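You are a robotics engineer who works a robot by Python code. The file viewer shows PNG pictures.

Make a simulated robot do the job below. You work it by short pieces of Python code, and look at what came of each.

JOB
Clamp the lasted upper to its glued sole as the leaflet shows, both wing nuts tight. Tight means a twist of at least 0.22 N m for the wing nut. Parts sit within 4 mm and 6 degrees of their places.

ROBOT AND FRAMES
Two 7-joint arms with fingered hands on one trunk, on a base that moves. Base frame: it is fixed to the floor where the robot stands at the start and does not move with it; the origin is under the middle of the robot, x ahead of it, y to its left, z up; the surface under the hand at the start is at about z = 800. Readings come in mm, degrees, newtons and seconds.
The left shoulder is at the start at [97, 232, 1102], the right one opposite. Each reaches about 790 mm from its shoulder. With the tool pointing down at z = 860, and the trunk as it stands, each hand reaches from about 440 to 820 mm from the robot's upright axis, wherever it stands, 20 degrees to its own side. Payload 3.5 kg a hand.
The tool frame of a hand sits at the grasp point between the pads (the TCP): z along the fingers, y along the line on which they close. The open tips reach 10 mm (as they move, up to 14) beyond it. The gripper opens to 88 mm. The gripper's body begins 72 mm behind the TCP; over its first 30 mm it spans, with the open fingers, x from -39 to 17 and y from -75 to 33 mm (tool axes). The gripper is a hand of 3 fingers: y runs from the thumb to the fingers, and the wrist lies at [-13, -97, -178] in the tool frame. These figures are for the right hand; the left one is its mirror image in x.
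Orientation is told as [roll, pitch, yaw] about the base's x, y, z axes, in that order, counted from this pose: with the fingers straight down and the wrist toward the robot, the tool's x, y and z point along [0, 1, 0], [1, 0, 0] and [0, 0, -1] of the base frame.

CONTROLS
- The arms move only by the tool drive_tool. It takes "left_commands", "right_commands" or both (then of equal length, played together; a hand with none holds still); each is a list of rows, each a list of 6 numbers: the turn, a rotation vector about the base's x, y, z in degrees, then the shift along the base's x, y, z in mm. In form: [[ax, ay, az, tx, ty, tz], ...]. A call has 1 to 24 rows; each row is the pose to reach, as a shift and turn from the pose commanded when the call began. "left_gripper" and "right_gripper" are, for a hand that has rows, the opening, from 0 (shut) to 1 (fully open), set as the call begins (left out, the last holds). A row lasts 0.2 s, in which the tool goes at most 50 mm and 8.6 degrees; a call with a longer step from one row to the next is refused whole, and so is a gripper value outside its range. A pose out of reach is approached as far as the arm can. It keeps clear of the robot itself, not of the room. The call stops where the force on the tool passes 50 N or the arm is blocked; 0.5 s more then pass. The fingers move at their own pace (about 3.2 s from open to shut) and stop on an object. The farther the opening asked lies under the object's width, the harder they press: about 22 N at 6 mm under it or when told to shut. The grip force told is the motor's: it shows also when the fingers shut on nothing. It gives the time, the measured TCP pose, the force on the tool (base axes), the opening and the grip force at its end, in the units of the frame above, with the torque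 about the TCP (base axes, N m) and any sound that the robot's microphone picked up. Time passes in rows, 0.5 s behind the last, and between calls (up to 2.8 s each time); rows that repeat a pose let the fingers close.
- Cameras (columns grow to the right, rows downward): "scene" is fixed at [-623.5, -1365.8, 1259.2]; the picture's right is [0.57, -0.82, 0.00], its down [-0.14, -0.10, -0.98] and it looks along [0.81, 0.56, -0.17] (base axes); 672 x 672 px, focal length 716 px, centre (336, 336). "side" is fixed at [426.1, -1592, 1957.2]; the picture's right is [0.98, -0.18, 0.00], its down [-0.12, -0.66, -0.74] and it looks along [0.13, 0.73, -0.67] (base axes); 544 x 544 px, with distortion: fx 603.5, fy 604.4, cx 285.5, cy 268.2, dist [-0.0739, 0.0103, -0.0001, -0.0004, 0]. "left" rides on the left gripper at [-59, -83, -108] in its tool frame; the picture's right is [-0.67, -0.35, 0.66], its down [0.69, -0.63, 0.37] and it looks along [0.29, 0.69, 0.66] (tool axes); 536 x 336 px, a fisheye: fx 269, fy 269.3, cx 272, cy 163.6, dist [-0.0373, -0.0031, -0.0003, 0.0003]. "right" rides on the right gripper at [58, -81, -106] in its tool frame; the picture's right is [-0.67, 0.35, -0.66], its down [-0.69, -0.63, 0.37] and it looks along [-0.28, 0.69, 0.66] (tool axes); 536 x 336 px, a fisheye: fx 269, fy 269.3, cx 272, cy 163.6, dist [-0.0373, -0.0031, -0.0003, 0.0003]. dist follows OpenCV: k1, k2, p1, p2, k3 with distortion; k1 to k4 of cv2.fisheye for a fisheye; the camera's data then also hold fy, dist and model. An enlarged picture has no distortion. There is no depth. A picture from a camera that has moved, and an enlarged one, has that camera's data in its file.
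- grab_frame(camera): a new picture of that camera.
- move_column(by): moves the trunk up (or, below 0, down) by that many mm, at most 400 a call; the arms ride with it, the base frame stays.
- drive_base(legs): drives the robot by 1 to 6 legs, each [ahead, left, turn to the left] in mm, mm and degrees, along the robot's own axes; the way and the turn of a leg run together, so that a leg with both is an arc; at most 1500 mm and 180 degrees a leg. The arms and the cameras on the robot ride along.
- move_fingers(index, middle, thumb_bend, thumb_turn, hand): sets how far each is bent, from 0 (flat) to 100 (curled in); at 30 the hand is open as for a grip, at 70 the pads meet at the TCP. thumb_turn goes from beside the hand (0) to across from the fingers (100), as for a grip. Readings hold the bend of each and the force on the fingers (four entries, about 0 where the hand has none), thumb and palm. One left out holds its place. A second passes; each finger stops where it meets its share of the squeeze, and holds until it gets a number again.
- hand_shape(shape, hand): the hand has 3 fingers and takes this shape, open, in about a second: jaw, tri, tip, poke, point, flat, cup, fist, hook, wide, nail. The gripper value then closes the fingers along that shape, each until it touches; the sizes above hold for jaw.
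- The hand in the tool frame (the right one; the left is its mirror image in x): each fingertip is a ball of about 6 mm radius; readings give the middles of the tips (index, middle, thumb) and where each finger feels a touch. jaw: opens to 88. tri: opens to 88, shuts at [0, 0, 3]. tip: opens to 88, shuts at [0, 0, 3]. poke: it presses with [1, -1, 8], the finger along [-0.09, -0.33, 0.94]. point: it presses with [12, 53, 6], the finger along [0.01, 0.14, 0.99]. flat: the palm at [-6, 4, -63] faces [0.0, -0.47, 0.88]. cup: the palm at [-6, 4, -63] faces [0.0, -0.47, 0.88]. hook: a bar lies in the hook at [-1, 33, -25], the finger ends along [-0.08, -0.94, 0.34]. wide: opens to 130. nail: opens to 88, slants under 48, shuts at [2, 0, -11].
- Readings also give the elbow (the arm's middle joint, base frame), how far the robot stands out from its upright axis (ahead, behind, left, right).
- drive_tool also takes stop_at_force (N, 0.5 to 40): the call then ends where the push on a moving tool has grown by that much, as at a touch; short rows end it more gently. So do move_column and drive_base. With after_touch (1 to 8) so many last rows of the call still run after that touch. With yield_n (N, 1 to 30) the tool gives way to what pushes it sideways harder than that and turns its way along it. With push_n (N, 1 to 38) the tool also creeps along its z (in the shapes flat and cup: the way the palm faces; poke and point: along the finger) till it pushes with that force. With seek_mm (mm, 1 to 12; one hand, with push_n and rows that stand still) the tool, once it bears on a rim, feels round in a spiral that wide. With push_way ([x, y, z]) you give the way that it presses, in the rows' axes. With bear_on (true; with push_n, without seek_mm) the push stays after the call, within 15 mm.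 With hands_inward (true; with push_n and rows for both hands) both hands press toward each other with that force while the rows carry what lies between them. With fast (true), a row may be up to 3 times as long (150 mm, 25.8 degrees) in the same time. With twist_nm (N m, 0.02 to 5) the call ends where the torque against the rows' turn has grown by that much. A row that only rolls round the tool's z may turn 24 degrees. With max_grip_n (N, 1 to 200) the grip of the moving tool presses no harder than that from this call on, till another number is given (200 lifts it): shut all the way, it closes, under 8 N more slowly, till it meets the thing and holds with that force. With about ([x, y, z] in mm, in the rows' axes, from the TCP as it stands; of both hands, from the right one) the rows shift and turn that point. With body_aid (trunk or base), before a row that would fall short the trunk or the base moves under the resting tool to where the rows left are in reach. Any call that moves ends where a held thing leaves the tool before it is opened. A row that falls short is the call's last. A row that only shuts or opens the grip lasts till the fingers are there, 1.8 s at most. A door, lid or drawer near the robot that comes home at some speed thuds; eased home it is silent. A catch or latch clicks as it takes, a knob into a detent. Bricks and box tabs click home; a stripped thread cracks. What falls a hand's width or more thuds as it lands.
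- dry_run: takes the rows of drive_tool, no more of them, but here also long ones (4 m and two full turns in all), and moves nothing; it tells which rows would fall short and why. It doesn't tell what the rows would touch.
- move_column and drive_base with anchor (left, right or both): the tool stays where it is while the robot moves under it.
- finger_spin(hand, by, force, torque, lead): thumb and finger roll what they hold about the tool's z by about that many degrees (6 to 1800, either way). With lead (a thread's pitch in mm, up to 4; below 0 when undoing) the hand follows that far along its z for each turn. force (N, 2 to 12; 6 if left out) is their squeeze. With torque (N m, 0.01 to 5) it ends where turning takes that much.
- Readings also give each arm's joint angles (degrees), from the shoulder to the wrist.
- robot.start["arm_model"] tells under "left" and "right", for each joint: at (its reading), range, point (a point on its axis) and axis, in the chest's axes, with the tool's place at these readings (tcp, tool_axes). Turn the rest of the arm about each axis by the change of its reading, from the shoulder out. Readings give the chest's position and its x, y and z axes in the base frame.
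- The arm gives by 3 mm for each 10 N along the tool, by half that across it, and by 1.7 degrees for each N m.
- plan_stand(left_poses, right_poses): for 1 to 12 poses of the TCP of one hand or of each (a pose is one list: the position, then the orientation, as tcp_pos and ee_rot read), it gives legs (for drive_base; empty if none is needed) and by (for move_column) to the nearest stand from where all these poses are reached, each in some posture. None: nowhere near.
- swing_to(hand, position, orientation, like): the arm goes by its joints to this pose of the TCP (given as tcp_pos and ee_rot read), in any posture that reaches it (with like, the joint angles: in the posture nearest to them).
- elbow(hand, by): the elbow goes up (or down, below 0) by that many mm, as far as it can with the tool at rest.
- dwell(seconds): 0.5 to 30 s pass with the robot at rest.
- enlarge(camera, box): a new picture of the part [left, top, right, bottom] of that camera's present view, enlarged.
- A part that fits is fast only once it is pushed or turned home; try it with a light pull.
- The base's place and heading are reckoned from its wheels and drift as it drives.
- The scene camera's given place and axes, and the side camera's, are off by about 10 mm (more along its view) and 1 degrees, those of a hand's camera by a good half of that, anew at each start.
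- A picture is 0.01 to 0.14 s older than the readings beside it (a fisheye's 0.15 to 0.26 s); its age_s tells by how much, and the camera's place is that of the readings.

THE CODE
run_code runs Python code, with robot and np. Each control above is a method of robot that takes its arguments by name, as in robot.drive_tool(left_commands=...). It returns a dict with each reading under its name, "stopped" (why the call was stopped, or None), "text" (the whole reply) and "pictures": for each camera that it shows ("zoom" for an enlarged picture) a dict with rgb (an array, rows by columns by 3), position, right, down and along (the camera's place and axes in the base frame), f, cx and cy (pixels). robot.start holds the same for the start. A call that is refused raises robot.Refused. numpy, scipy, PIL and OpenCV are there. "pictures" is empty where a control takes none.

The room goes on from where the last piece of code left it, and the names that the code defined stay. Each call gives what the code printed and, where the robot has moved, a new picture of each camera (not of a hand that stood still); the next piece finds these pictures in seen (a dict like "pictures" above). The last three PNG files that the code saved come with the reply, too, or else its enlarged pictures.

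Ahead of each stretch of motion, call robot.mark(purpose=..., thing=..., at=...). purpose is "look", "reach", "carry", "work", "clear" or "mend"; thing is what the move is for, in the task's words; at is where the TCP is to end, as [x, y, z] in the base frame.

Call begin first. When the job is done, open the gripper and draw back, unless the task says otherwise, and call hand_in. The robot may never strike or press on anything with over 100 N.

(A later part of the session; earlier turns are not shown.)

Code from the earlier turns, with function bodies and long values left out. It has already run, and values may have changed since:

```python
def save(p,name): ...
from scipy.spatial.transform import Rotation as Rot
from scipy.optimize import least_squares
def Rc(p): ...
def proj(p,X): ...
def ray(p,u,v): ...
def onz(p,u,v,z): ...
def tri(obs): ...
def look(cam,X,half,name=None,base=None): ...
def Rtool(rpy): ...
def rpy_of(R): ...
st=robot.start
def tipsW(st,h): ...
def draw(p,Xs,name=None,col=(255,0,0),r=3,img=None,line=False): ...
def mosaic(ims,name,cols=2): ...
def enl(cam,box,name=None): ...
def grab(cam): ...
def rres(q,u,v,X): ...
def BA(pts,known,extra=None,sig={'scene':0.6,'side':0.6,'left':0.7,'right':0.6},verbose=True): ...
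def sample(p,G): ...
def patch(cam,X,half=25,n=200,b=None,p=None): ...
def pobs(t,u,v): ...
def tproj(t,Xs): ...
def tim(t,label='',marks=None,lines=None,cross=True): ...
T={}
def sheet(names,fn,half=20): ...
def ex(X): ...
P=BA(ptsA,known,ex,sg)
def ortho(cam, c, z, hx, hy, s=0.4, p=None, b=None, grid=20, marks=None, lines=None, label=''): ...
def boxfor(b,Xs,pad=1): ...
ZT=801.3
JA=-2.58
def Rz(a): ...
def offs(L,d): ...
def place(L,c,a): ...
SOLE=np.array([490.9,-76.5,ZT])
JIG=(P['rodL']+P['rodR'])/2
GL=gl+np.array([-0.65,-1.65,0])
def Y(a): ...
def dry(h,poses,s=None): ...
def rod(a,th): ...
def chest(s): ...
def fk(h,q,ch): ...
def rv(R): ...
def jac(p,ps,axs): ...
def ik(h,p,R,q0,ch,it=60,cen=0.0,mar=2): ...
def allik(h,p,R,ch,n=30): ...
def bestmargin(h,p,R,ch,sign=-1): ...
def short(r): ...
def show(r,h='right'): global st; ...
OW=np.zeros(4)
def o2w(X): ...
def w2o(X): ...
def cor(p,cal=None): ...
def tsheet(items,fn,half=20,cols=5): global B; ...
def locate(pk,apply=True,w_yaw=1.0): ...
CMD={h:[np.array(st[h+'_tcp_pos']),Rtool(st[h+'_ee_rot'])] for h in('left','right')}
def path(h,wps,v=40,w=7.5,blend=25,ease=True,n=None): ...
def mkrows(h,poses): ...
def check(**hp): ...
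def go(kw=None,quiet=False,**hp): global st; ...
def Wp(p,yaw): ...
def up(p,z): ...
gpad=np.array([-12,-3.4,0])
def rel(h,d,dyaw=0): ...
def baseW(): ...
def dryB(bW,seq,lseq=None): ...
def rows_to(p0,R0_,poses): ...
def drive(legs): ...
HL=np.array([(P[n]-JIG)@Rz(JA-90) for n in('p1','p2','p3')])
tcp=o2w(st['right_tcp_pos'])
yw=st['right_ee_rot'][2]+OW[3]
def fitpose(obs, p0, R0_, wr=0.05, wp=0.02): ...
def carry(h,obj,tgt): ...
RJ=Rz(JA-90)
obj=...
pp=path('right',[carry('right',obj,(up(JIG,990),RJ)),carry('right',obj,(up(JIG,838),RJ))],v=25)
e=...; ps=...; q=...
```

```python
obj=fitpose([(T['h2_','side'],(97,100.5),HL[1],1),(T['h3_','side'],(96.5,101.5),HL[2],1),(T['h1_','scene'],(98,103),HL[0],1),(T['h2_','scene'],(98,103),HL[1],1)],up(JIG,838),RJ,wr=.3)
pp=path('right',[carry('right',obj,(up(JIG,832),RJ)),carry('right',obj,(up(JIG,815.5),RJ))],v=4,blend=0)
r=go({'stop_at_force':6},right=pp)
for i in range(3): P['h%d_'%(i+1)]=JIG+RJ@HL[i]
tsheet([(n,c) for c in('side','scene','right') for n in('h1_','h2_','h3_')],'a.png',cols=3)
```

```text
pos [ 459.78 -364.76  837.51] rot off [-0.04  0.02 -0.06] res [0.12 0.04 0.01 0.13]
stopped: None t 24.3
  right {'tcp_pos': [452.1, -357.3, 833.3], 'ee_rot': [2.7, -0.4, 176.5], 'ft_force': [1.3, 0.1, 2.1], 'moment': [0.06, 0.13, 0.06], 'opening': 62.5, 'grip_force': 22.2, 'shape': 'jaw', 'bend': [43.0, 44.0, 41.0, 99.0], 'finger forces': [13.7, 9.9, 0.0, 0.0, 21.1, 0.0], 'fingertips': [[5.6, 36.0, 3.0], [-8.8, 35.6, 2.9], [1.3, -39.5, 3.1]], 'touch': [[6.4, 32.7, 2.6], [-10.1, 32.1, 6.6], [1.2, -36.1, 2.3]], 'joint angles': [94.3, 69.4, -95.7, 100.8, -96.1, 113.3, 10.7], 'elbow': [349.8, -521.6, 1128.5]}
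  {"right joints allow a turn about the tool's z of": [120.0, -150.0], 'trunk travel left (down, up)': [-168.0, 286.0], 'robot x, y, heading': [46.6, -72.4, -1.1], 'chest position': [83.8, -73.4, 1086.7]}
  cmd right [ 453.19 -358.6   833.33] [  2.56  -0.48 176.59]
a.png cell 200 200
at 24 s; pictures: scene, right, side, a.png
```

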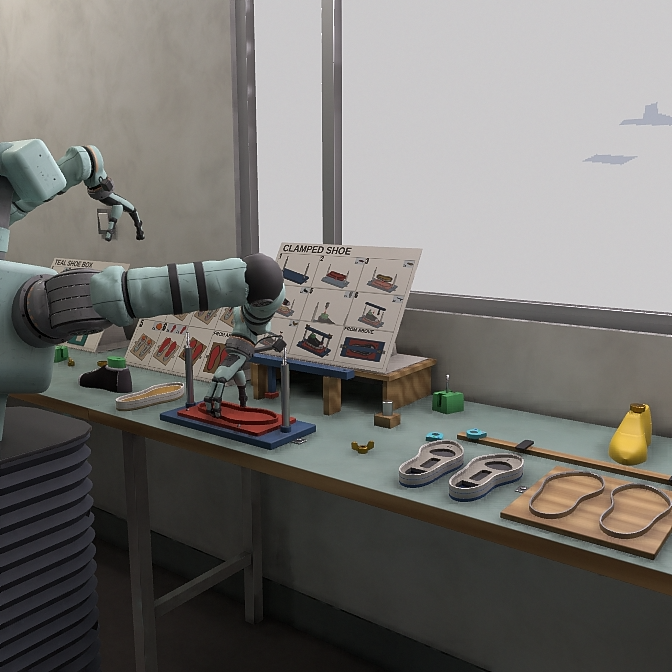

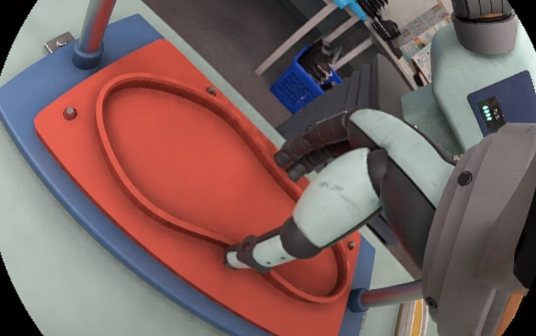

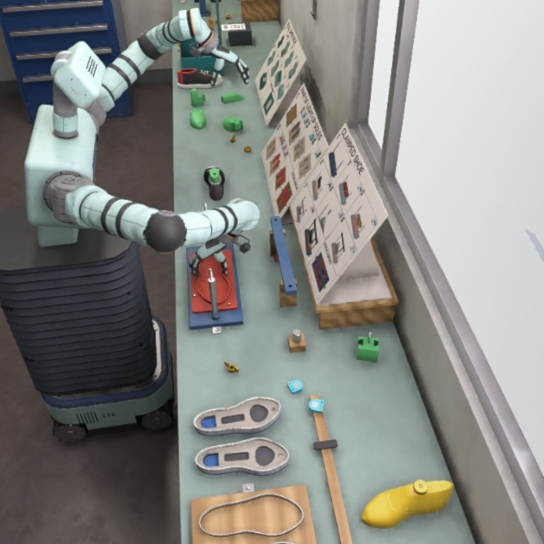

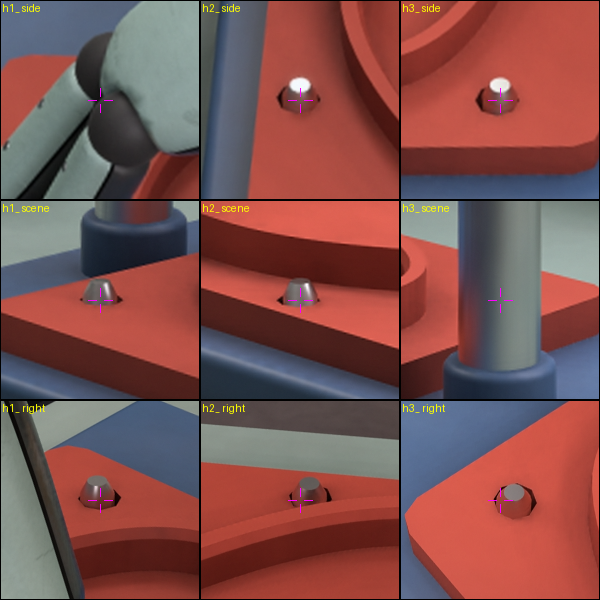

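```python
gsol=np.array([-8,-3.3,0]);Gs=SOLE+Rz(JA)@gsol;print(Gs)
robot.mark(purpose="clear",thing="red sole pad",at=list(CMD['right'][0]+[0,0,25]))
r=go({'right_gripper':0.86},right=[rel('right',[0,0,1]),rel('right',[0,0,1.5]),rel('right',[0,0,2]),rel('right',[0,0,4]),rel('right',[0,0,12]),rel('right',[0,0,25])])
pp=path('right',[Wp([460,-340,1010],-165),Wp([470,-225,1045],-135),Wp([Gs[0],Gs[1]-10,1020],-105),Wp(up(Gs,900),JA-90),Wp(up(Gs,848),JA-90)],v=40,w=7.5,blend=20)
if not r['stopped'] and check(right=pp):
    robot.mark(purpose="reach",thing="glued sole",at=list(w2o(up(Gs,821))))
    r=go(right=pp)
    tsheet([(n,c) for c in('side','scene') for n in('r0','r1','r2')],'a.png',cols=3);print(o2w(st['right_tcp_pos']))
```

```text
[482.76 -79.44 801.3 ]
stopped: None t 26.0
  right {'tcp_pos': [452.2, -356.8, 858.6], 'ee_rot': [2.8, -0.3, 176.3], 'ft_force': [0.3, 0.6, -0.1], 'moment': [0.01, 0.02, 0.0], 'opening': 74.1, 'grip_force': 0.1, 'shape': 'jaw', 'bend': [36.0, 36.0, 37.0, 98.0], 'finger forces': [0.1, 0.0, 0.0, 0.0, 0.1, 0.0], 'fingertips': [[5.5, 43.8, 2.6], [-9.6, 43.1, 2.9], [0.2, -43.4, 2.2]], 'joint angles': [97.1, 70.9, -95.4, 102.0, -95.8, 116.4, 9.9], 'elbow': [348.2, -523.5, 1137.8]}
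  {"right joints allow a turn about the tool's z of": [130.0, -150.0], 'trunk travel left (down, up)': [-168.0, 286.0], 'robot x, y, heading': [46.6, -72.4, -1.1], 'chest position': [84.2, -73.1, 1088.5]}
  cmd right [ 453.19 -358.6   858.33] [  2.56  -0.48 176.59]
18 rows; every row is in reach
right fingertips at the last pose, as now bent (base frame): [[485.0, -130.0, 845.0], [471.0, -128.0, 845.0], [485.0, -42.0, 846.0]]
stopped: None t 30.1
  right {'tcp_pos': [482.8, -86.8, 848.8], 'ee_rot': [0.1, 0.3, -93.7], 'ft_force': [-0.2, -0.5, 0.1], 'moment': [0.05, -0.01, 0.02], 'opening': 74.1, 'grip_force': 0.0, 'shape': 'jaw', 'bend': [36.0, 36.0, 37.0, 98.0], 'finger forces': [0.1, 0.0, 0.0, 0.1, 0.1, 0.0], 'fingertips': [[5.5, 43.8, 2.6], [-9.6, 43.1, 2.9], [0.2, -43.4, 2.2]], 'joint angles': [116.4, 16.8, -101.9, 86.9, -116.7, 123.0, -42.3], 'elbow': [428.3, -243.9, 1156.1]}
  {"right joints allow a turn about the tool's z of": [210.0, -290.0], 'trunk travel left (down, up)': [-168.0, 286.0], 'robot x, y, heading': [46.6, -72.4, -1.1], 'chest position': [84.5, -71.7, 1087.7]}
  cmd right [484.01 -87.49 848.59] [  0.     0.   -93.51]
a.png cell 200 200
[481.54 -78.77 848.21]
at 30 s; pictures: scene, right, side, a.png
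```

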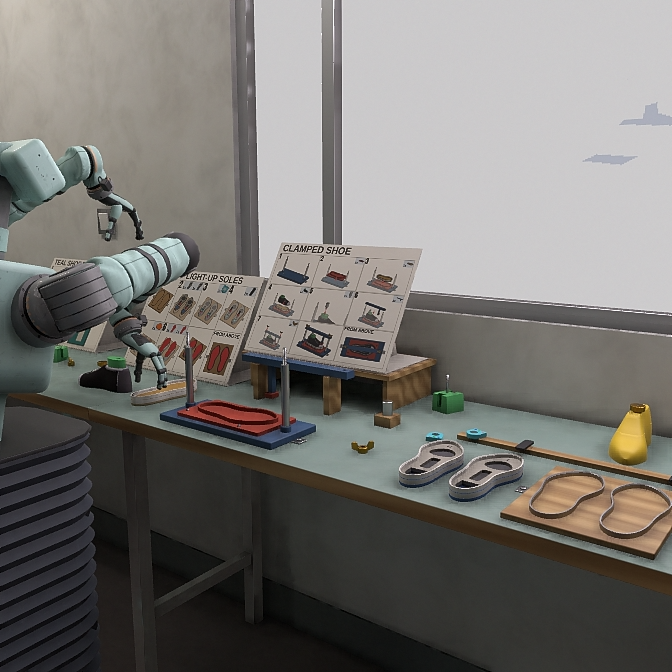

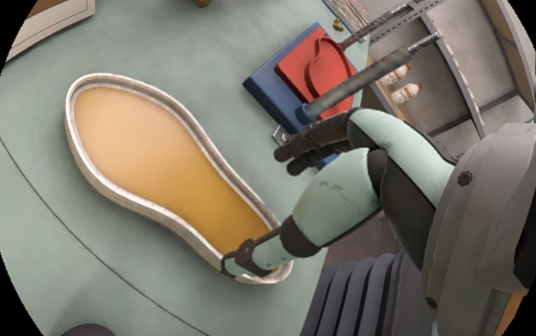

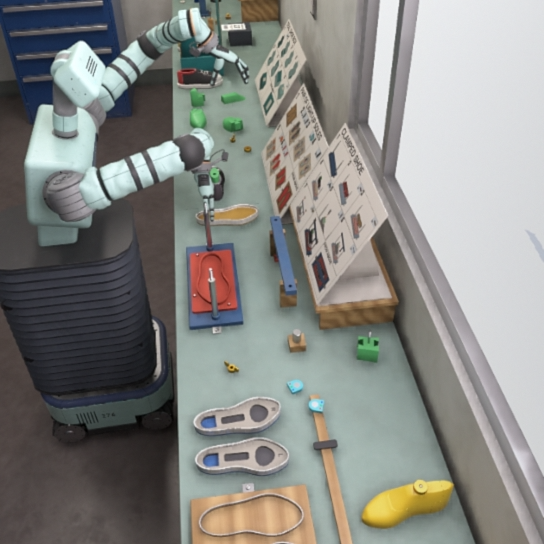

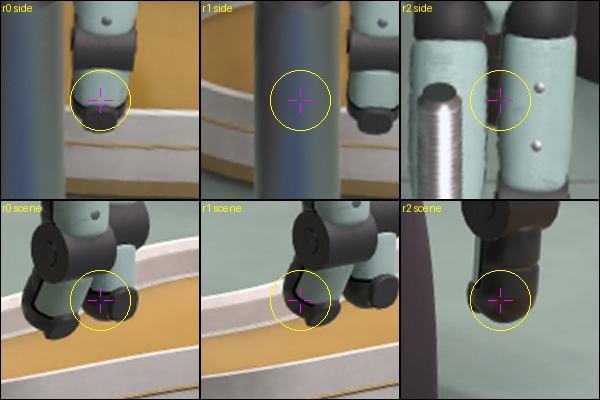

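```python
SO=offs(GL,6.1)
S1=SOLE+Rz(JA)@[43,0,0]
mosaic([ortho(c,(533,-77),824.8,110,50,0.25,lines=[place(SO,S1,JA)]) for c in['side','right','left','scene']],'b.png',4)
tsheet([(n,c) for c in('side','scene') for n in('lasthole','nutL','barL','barR','hpin','nutR')],'a.png',cols=6)
```

```text
b.png cell 400 880
a.png cell 200 200
at 30 s; pictures: b.png, a.png
```

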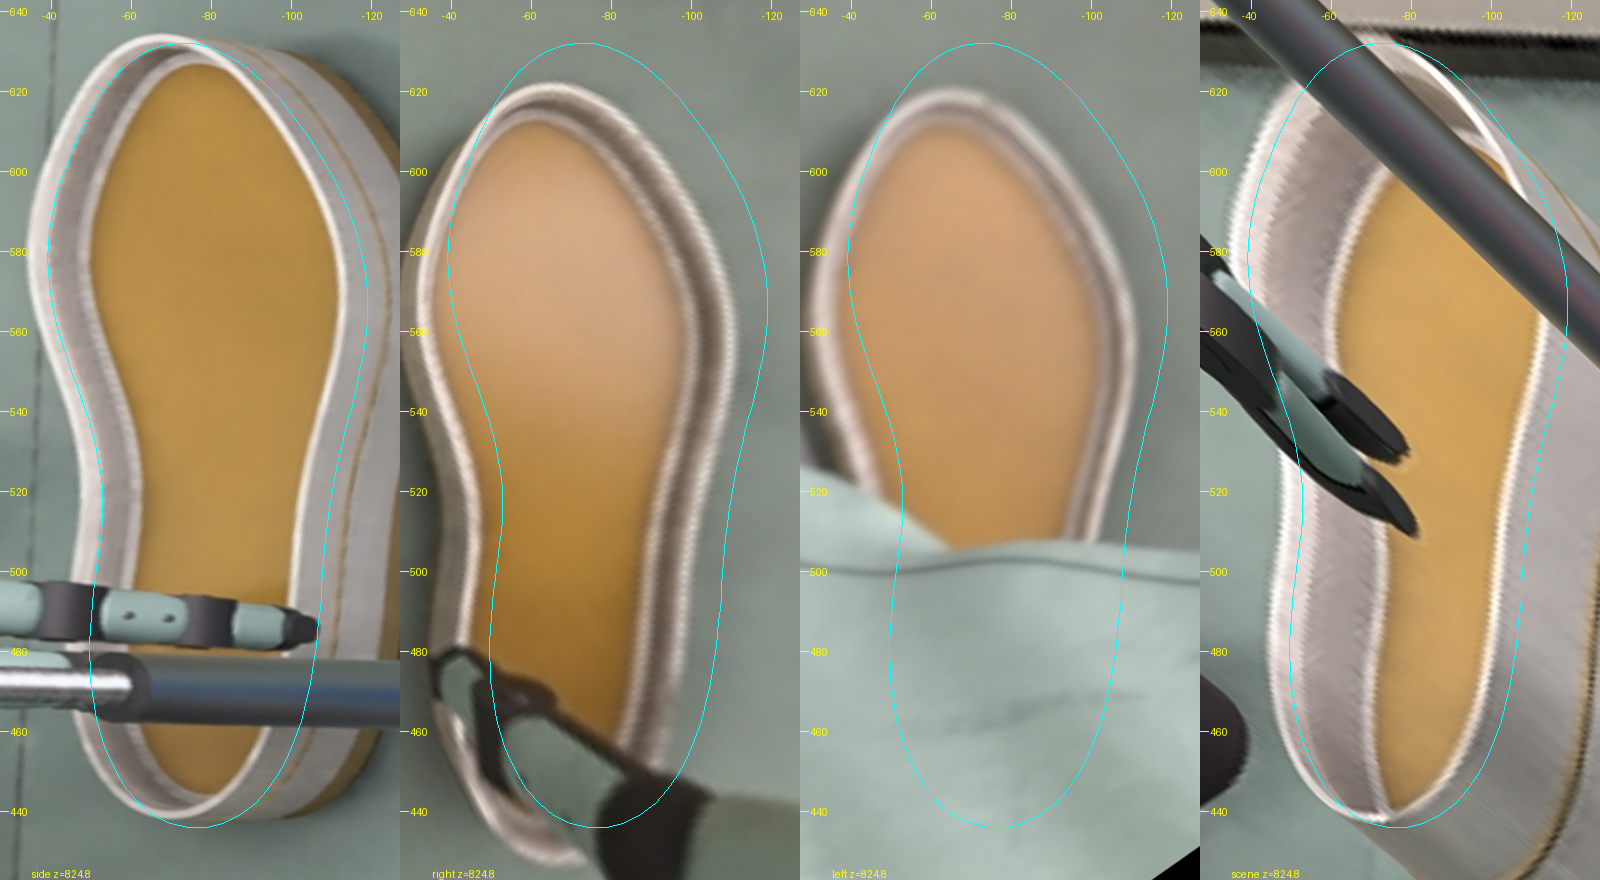

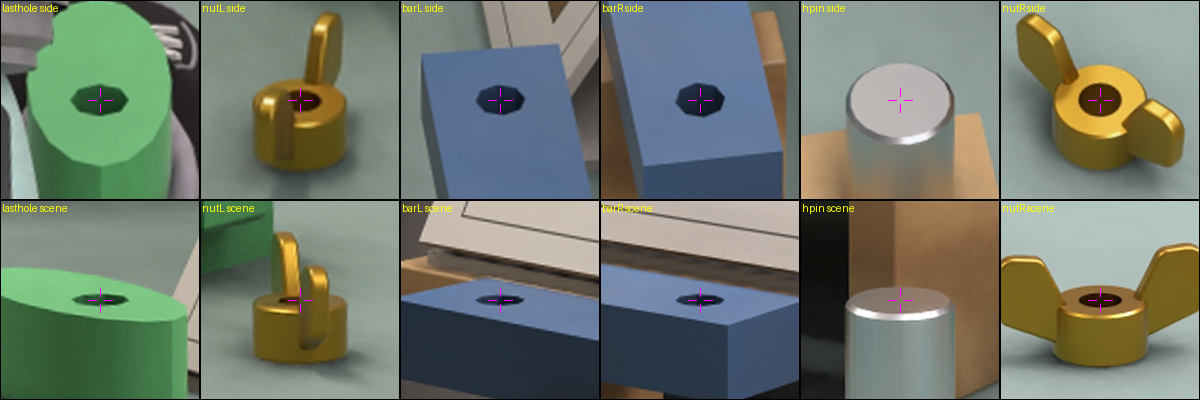

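```python
r=robot.dwell(seconds=0.8);show(r)
S1=SOLE+np.array([45,3,0])
mosaic([ortho(c,(543,-77),824.8,120,50,0.25,lines=[place(SO,S1,JA)]) for c in['side','right','left','scene']],'b.png',4)
```

```text
stopped: None t 31.1
  right {'tcp_pos': [483.3, -86.4, 849.1], 'ee_rot': [0.1, 0.3, -93.7], 'ft_force': [-0.7, 0.0, 0.1], 'mean force': [-0.15, -0.33, 0.14], 'moment': [0.04, 0.0, -0.02], 'opening': 74.1, 'grip_force': 0.1, 'shape': 'jaw', 'bend': [36.0, 36.0, 37.0, 98.0], 'finger forces': [0.0, 0.0, 0.1, 0.0, 0.0, 0.1], 'fingertips': [[5.5, 43.8, 2.6], [-9.6, 43.1, 2.9], [0.2, -43.4, 2.2]], 'joint angles': [116.4, 16.8, -101.9, 86.8, -116.7, 123.0, -42.4], 'elbow': [428.3, -243.9, 1156.1]}
  {'trunk travel left (down, up)': [-168.0, 286.0], 'robot x, y, heading': [46.6, -72.4, -1.1], 'chest position': [84.5, -71.8, 1087.7]}
b.png cell 400 960
at 31 s; pictures: scene, side, b.png
```

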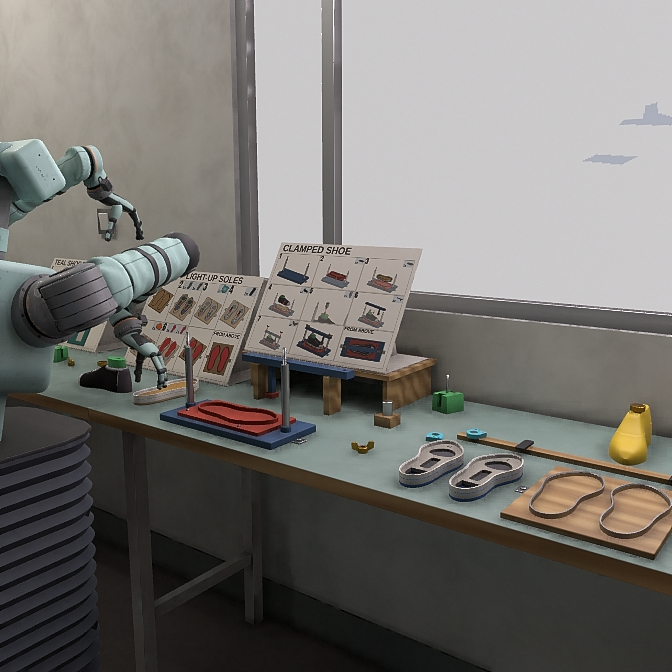

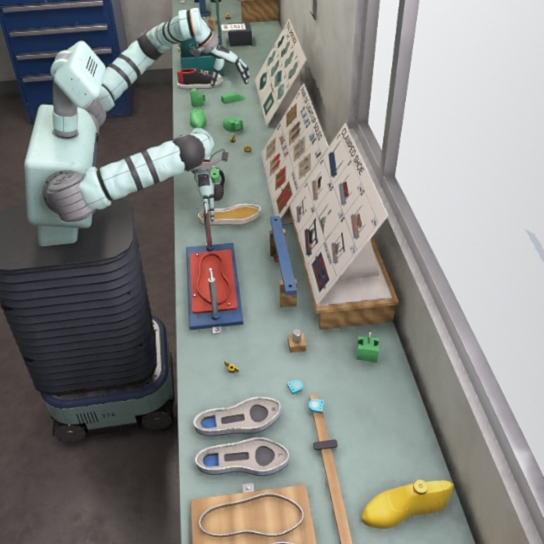

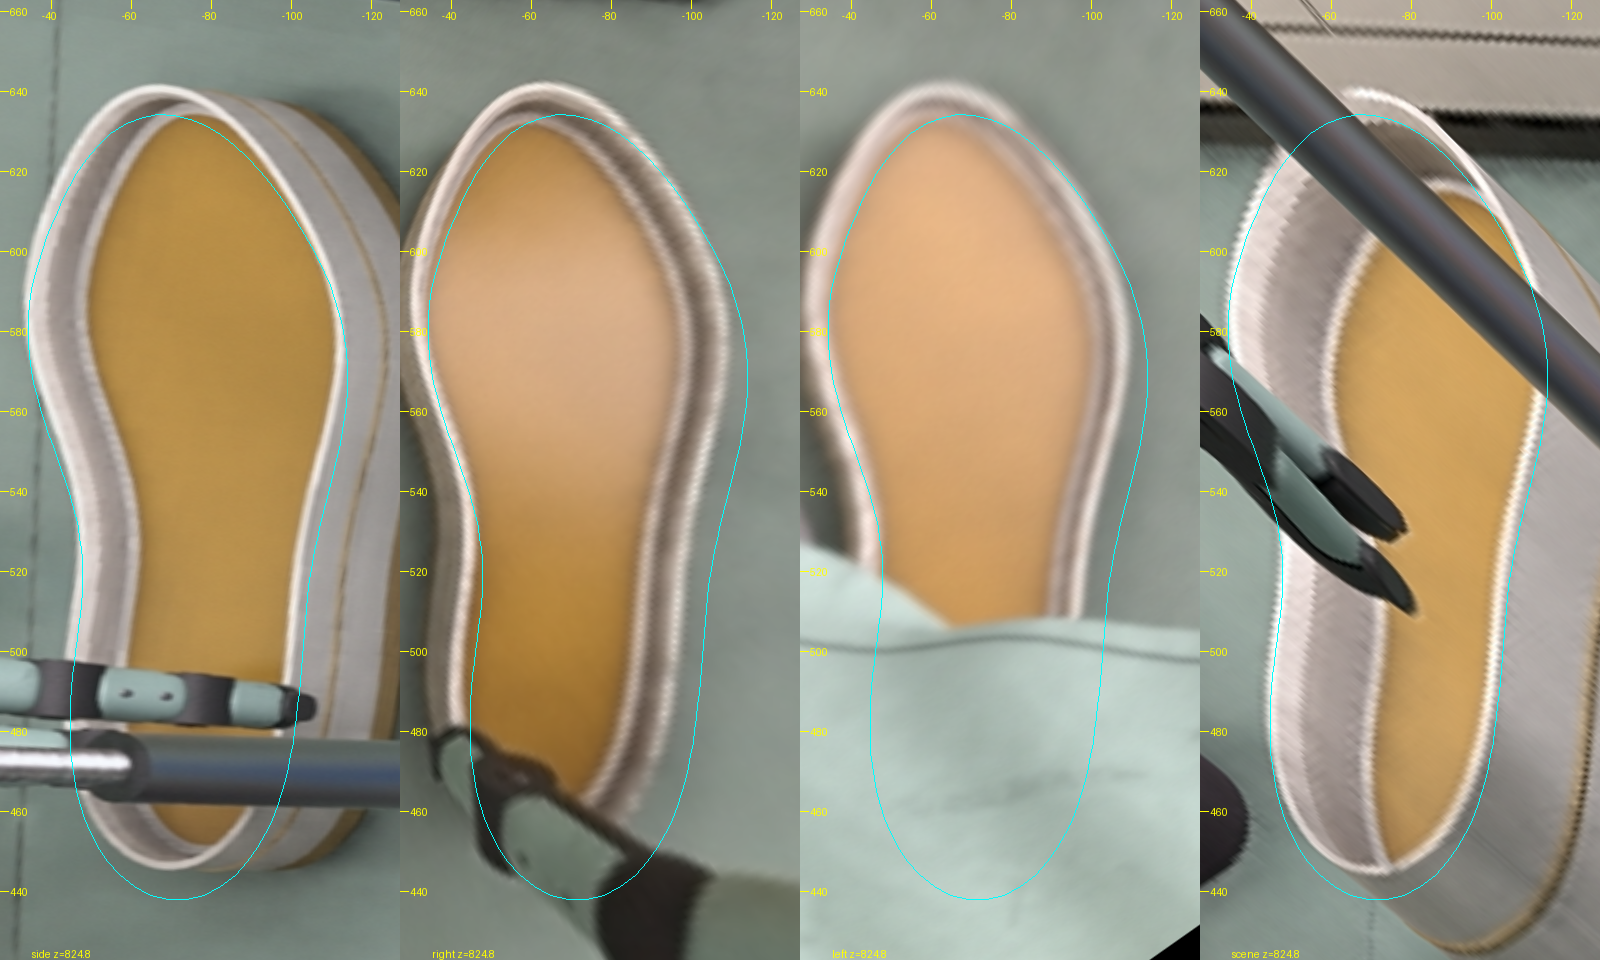

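```python
SOLE=np.array([543.2,-72.5,ZT]);aS=JA-0.3;Gs=SOLE+Rz(aS)@gsol
robot.mark(purpose="reach",thing="glued sole",at=list(w2o(up(Gs,821))))
pp=path('right',[Wp(up(Gs,842),aS-90),Wp(up(Gs,821.5),aS-90)],v=18,blend=6)
r=go(right=pp)
mosaic([ortho(c,(543,-77),824.8,120,50,0.25,lines=[place(SO,SOLE,aS)]) for c in['side','right','scene']],'b.png',4)
```

```text
stopped: None t 33.3
  right {'tcp_pos': [535.3, -82.0, 822.7], 'ee_rot': [0.2, 0.3, -93.7], 'ft_force': [-0.5, -0.1, -0.1], 'moment': [0.02, -0.01, -0.01], 'opening': 74.1, 'grip_force': 0.1, 'shape': 'jaw', 'bend': [36.0, 36.0, 37.0, 98.0], 'finger forces': [0.0, 0.0, 0.0, 0.1, 0.0, 0.0], 'fingertips': [[5.5, 43.8, 2.6], [-9.6, 43.1, 2.9], [0.2, -43.4, 2.2]], 'joint angles': [113.9, 11.7, -106.6, 71.3, -116.8, 119.9, -51.6], 'elbow': [427.7, -223.2, 1131.7]}
  {"right joints allow a turn about the tool's z of": [210.0, -290.0], 'trunk travel left (down, up)': [-168.0, 286.0], 'robot x, y, heading': [46.6, -72.4, -1.1], 'chest position': [84.6, -71.7, 1087.7]}
  cmd right [536.35 -84.3  822.09] [  0.     0.   -93.81]
b.png cell 400 960
at 33 s; pictures: scene, right, side, b.png
```

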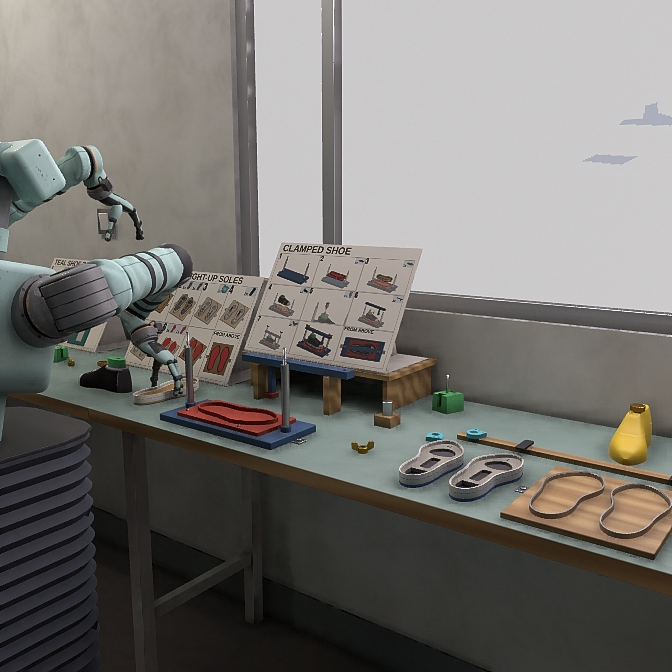

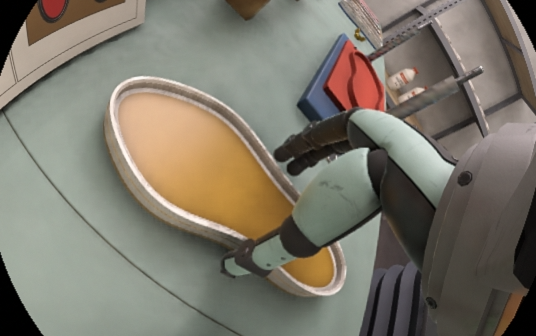

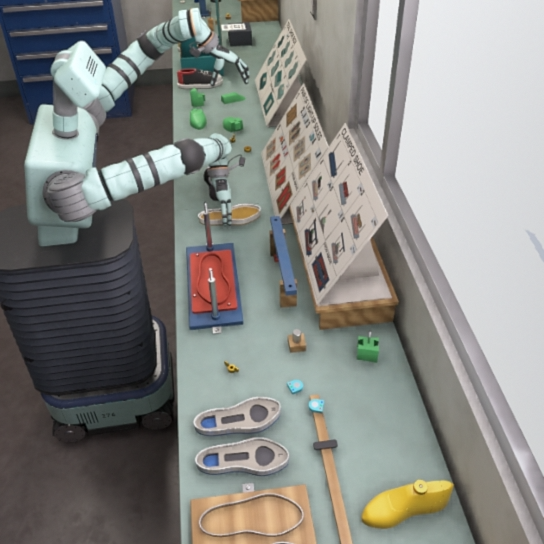

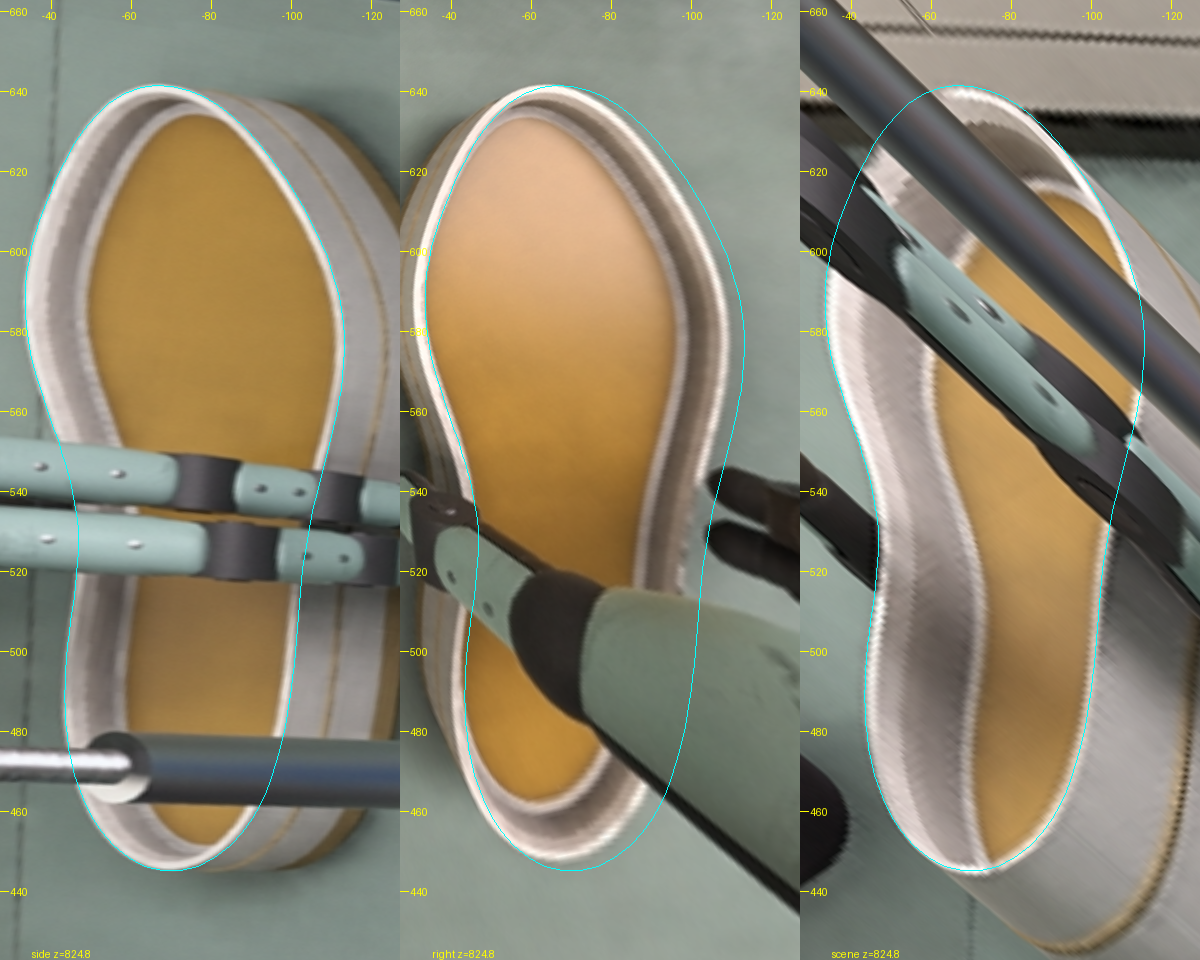

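```python
p=rel('right',[0,0,0])
r=go({'right_gripper':0.0},right=[p,p,p])
pre=grab('right')
if st['right_grip_force']>15 and 50<st['right_opening']<64:
    robot.mark(purpose="carry",thing="glued sole",at=list(w2o([457,-357,846])))
    obj0=(SOLE,Rz(aS));tgt=[carry('right',obj0,o) for o in [(up(SOLE,860),Rz(aS)),([540,-85,985],Rz(aS-25)),([500,-225,1030],Rz(aS-60)),(up(JIG,1015),RJ),(up(JIG,845),RJ)]]
    pp=path('right',tgt,v=35,w=7.5,blend=15)
    print(np.array([np.append(o2w(p),rpy_of(R)[2]) for p,R in pp]))
    if check(right=pp): r=go(right=pp)
    mosaic([pre,grab('right')],'a.png')
    mosaic([ortho(c,JIG,868.5,50,115,0.25,lines=[place(SO,JIG,JA-90)]) for c in['side','right','scene']],'b.png',1)
```

```text
stopped: None t 35.3
  right {'tcp_pos': [535.3, -82.0, 822.7], 'ee_rot': [0.2, 0.4, -93.7], 'ft_force': [-0.4, -0.3, -0.2], 'mean force': [-0.05, -0.02, 0.08], 'moment': [0.01, -0.03, 0.02], 'opening': 50.4, 'grip_force': 22.3, 'shape': 'jaw', 'bend': [47.0, 48.0, 47.0, 100.0], 'finger forces': [14.1, 7.9, 0.0, 0.0, 21.6, 0.0], 'fingertips': [[5.0, 31.2, 3.0], [-8.7, 30.1, 2.6], [-0.6, -33.9, 3.2]], 'touch': [[5.2, 29.0, 3.1], [-8.6, 27.1, 3.8], [1.4, -31.2, 2.5]], 'joint angles': [113.8, 11.7, -106.6, 71.3, -116.8, 119.9, -51.6], 'elbow': [428.1, -228.2, 1131.1]}
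  {"right joints allow a turn about the tool's z of": [210.0, -290.0], 'trunk travel left (down, up)': [-168.0, 286.0], 'robot x, y, heading': [46.6, -72.4, -1.1], 'chest position': [84.6, -71.7, 1087.7]}
  cmd right [536.35 -84.3  822.09] [  0.     0.   -93.81]
[[ 535.04  -75.39  838.87  -93.81]
 [ 534.95  -75.62  873.61  -93.81]
 [ 534.22  -77.38  908.28  -99.43]
 [ 533.21  -79.8   942.92 -106.36]
 [ 532.16  -82.38  977.43 -113.29]
 [ 529.12  -92.36 1004.88 -120.32]
 [ 521.67 -118.76 1016.7  -127.77]
 [ 513.6  -147.52 1026.28 -135.21]
 [ 505.52 -176.28 1035.85 -142.66]
 [ 497.43 -205.16 1045.07 -150.1 ]
 [ 489.   -236.26 1048.02 -157.44]
 [ 480.25 -269.55 1044.72 -164.67]
 [ 471.49 -302.97 1041.07 -171.9 ]
 [ 462.86 -335.87 1036.93 -179.13]
 [ 457.77 -355.25 1020.22  176.49]
 [ 457.4  -356.68  986.8   176.49]
 [ 457.4  -356.68  952.06  176.49]
 [ 457.4  -356.68  917.32  176.49]
 [ 457.4  -356.68  882.57  176.49]
 [ 457.4  -356.68  865.2   176.49]]
20 rows; every row is in reach
right fingertips at the last pose, as now bent (base frame): [[422.0, -365.0, 862.0], [423.0, -352.0, 862.0], [487.0, -365.0, 862.0]]
stopped: None t 40.5
  right {'tcp_pos': [451.7, -363.0, 865.6], 'ee_rot': [0.1, 0.3, 176.6], 'ft_force': [-0.1, 0.6, -1.1], 'moment': [-0.01, -0.01, 0.0], 'opening': 50.3, 'grip_force': 22.2, 'shape': 'jaw', 'bend': [47.0, 48.0, 48.0, 100.0], 'finger forces': [13.7, 8.0, 0.0, 0.0, 21.5, 0.1], 'fingertips': [[5.0, 31.2, 3.0], [-8.7, 30.1, 2.6], [-0.6, -33.9, 3.2]], 'touch': [[5.7, 28.1, 3.7], [-8.5, 27.9, 3.6], [1.0, -30.6, 3.0]], 'joint angles': [102.2, 73.0, -101.4, 102.6, -90.7, 112.3, 7.4], 'elbow': [341.6, -524.3, 1159.8]}
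  {"right joints allow a turn about the tool's z of": [120.0, -150.0], 'trunk travel left (down, up)': [-168.0, 286.0], 'robot x, y, heading': [46.6, -72.4, -1.1], 'chest position': [83.3, -73.4, 1087.5]}
  cmd right [ 454.13 -364.28  865.79] [  0.     0.   176.49]
a.png cell 536 336
b.png cell 920 400
at 40 s; pictures: scene, right, side, a.png, b.png
```

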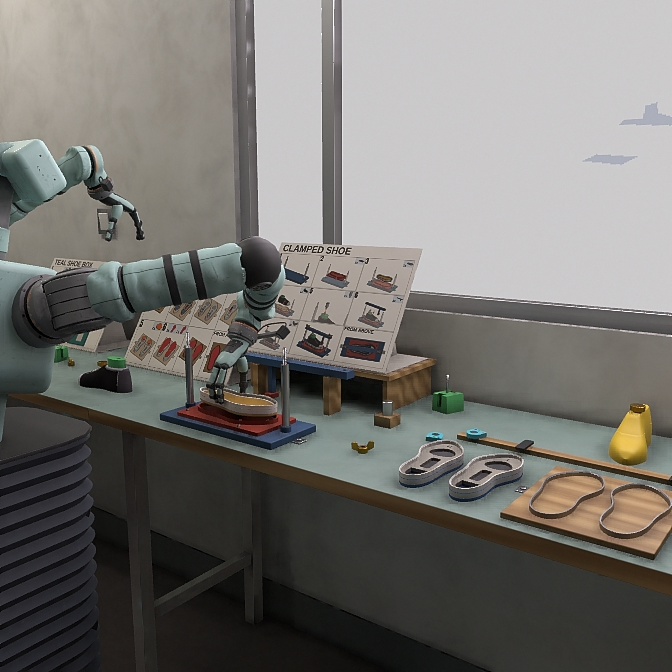

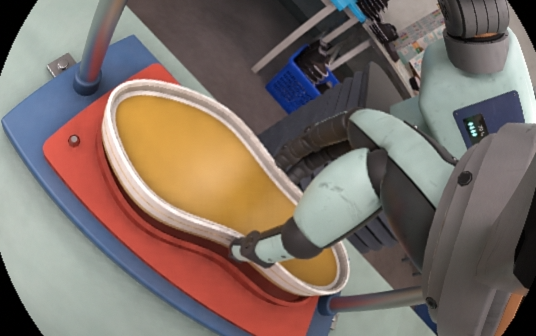

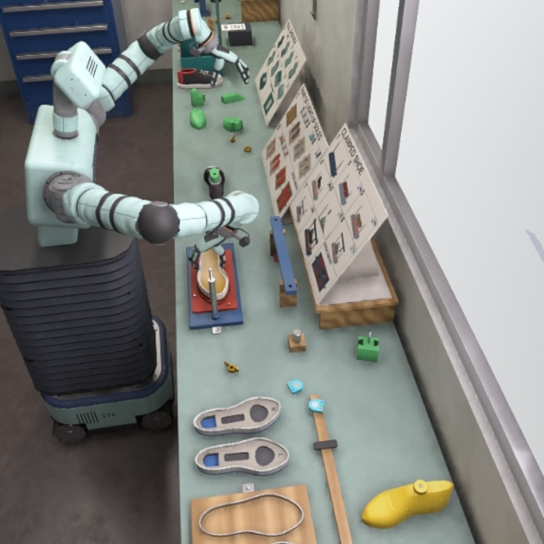

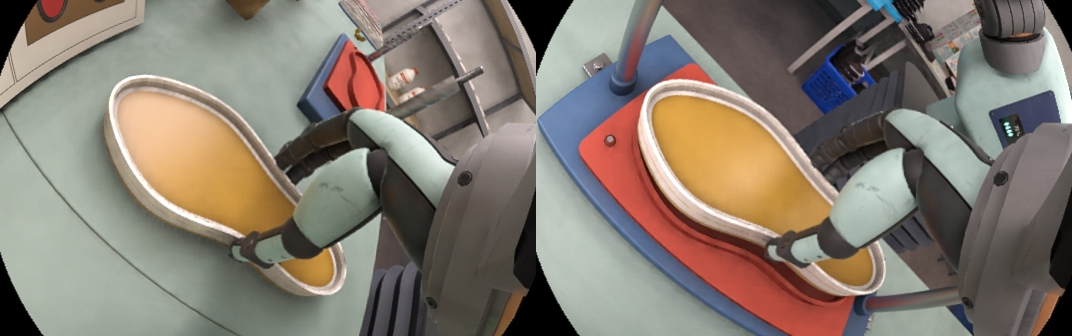

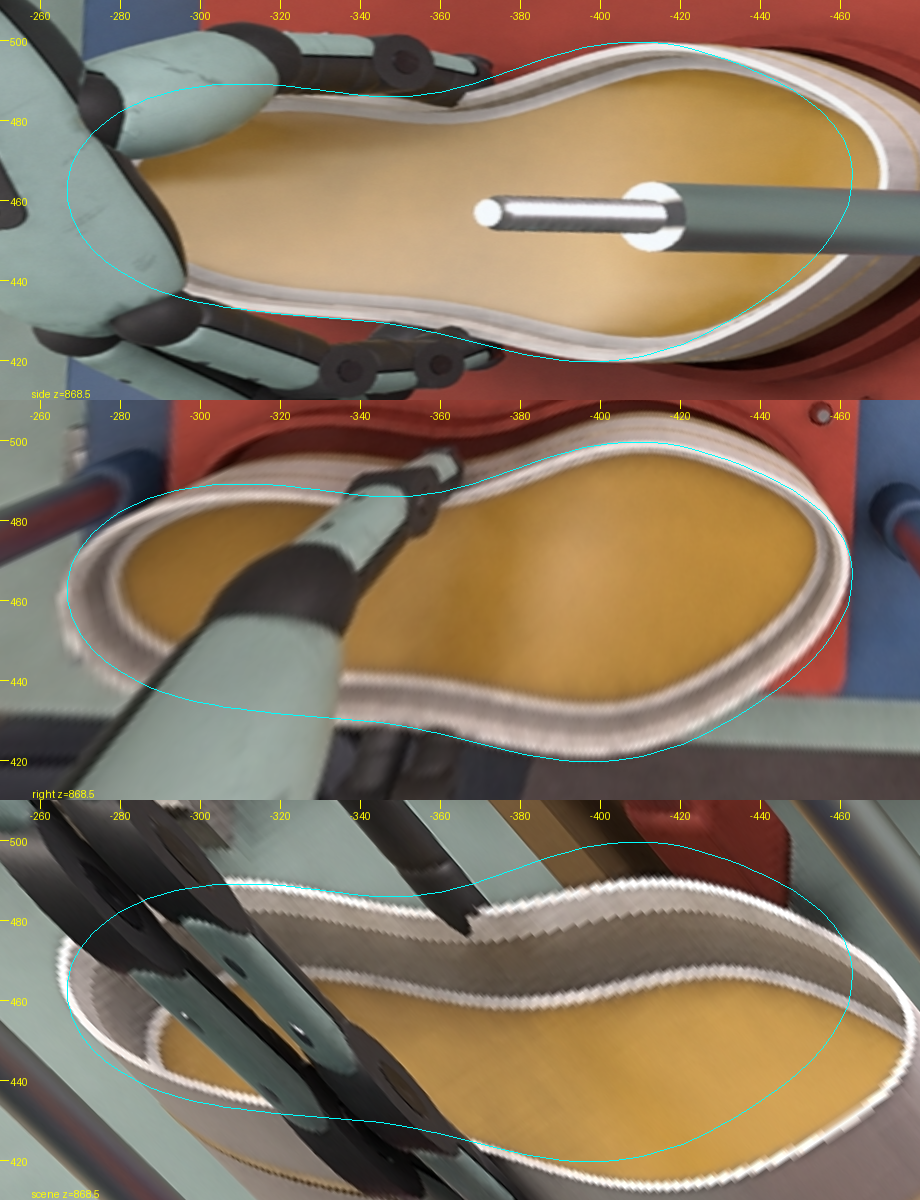

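```python
from scipy.optimize import minimize
from scipy.ndimage import map_coordinates,gaussian_filter
def zoomat(c,X,h):
    X=np.array(X,float);return enl(c,boxfor(grab(c),np.array([X+np.array([a,b,d])*h for a in(-1,1) for b in(-1,1) for d in(-1,1)])))
def ridgefit(ps,L,p0,R0_,x0=np.zeros(6)):
    x=np.array(x0,float);qs=[cor(p) for p in ps]
    for sg_ in [4,2,1]:
        I=[gaussian_filter(np.clip(np.asarray(p['rgb'])[...,2].astype(float)-np.percentile(np.asarray(p['rgb'])[...,2],93),0,50),sg_) for p in ps]
        def f(x):
            W=p0+x[:3]+L@(Rot.from_rotvec(x[3:],degrees=True).as_matrix()@R0_).T
            return -sum(map_coordinates(i,(proj(q,W)-.5).T[::-1],order=1).mean() for i,q in zip(I,qs))
        s=minimize(f,x,method='Nelder-Mead',options=dict(initial_simplex=np.vstack([x,x+np.eye(6)*sg_*.4]),xatol=.01,fatol=1e-3,maxiter=3000));x=s.x;print(x,s.fun)
    return p0+x[:3],Rot.from_rotvec(x[3:],degrees=True).as_matrix()@R0_
Lr=offs(GL,5.2)+[0,0,23.5]
zs=[zoomat(c,up(JIG,860),np.array([45,105,20])) for c in('side','scene')]
obj=ridgefit(zs,Lr,up(JIG,845),RJ,[-1,-4,-1,1.5,0,0])
ol=lambda L,o:np.vstack([L,L[:1]])@o[1].T+o[0]
mosaic([draw(cor(z),ol(Lr,obj),line=True) for z in zs],'a.png')
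```

```text
[ 0.41 -2.64 -1.86  2.21  0.55  0.06] -24.41325037206081
[ 0.21 -2.6  -1.74  2.2   0.47  0.07] -38.03153753880389
[ 0.13 -2.58 -1.66  2.2   0.39  0.06] -51.38187760249019
a.png cell 672 672
at 40 s; pictures: a.png
```

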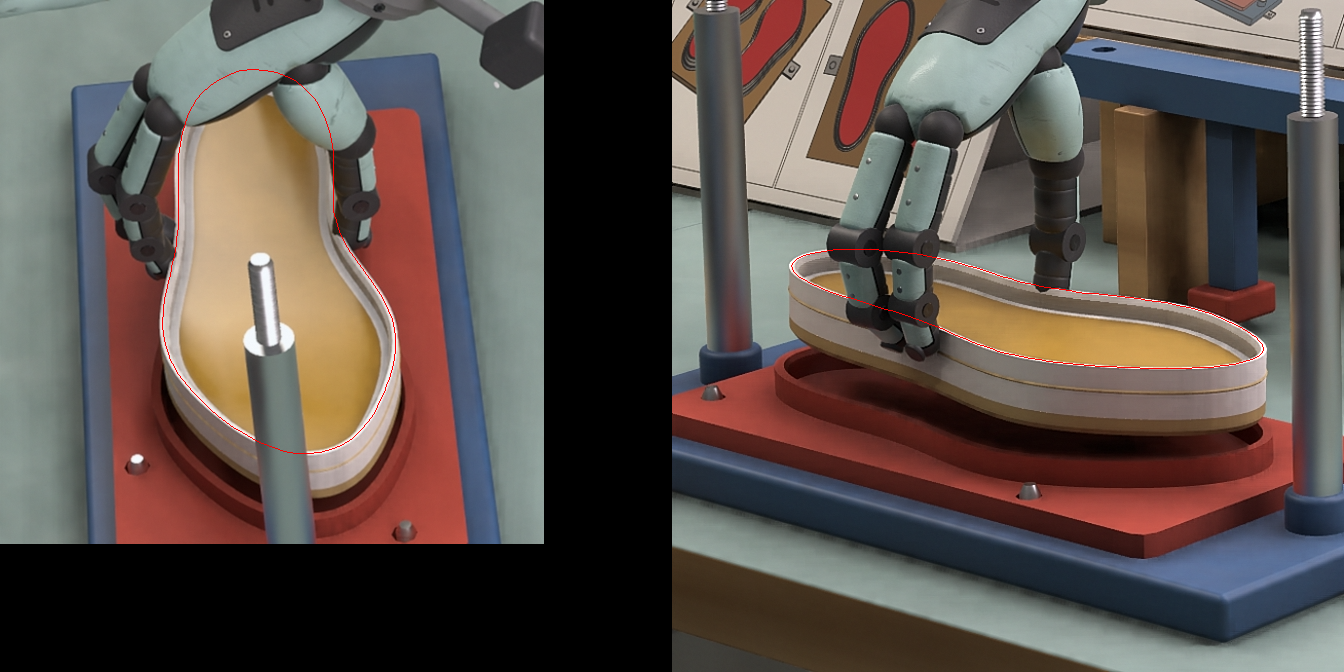

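```python
pp=path('right',[carry('right',obj,(up(JIG,838),RJ)),carry('right',obj,(up(JIG,823.8),RJ))],v=4,w=1.2,blend=0)
r=go({'stop_at_force':6},right=pp)
zs=[zoomat(c,up(JIG,845),np.array([45,105,20])) for c in('side','scene')]
obj=ridgefit(zs,Lr,up(JIG,825.4),RJ)
mosaic([draw(cor(z),ol(Lr,obj),line=True) for z in zs],'a.png')
```

```text
stopped: stopped in row 7 (right hand): the force on the tool changed by as much as was asked; the commanded pose now lies on the row's line, as far along as the tool got t 42.5
  right {'tcp_pos': [454.1, -358.5, 851.1], 'ee_rot': [2.2, 0.9, 176.2], 'ft_force': [-0.9, -0.3, 0.6], 'moment': [0.02, 0.01, -0.02], 'opening': 48.4, 'grip_force': 22.7, 'shape': 'jaw', 'bend': [46.0, 47.0, 49.0, 99.0], 'finger forces': [15.2, 7.4, 0.1, 0.0, 20.8, 0.0], 'fingertips': [[5.0, 31.7, 3.1], [-9.0, 31.7, 4.6], [0.9, -34.1, 2.5]], 'touch': [[4.5, 29.7, 2.3], [-9.1, 26.9, 4.0], [0.4, -30.3, 3.4]], 'joint angles': [100.8, 70.9, -101.4, 102.3, -91.8, 110.4, 10.9], 'elbow': [346.8, -520.1, 1149.7]}
  {"right joints allow a turn about the tool's z of": [120.0, -150.0], 'trunk travel left (down, up)': [-168.0, 287.0], 'robot x, y, heading': [46.6, -72.4, -1.1], 'chest position': [82.8, -72.3, 1087.2], 'stopped in row 7 (right hand)': "the force on the tool changed by as much as was asked; the commanded pose now lies on the row's line, as far along as the tool got"}
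  cmd right [ 454.1 -358.5  851.1] [  2.18   0.49 176.44]
[ 0.96 -0.39  4.56 -3.   -0.28 -0.8 ] -22.90271721889327
[ 0.85 -0.24  4.66 -3.13 -0.5  -0.89] -34.912876730100656
[ 0.75 -0.16  4.71 -3.16 -0.56 -0.96] -46.662845820816166
a.png cell 672 672
at 42 s; pictures: scene, right, side, a.png
```

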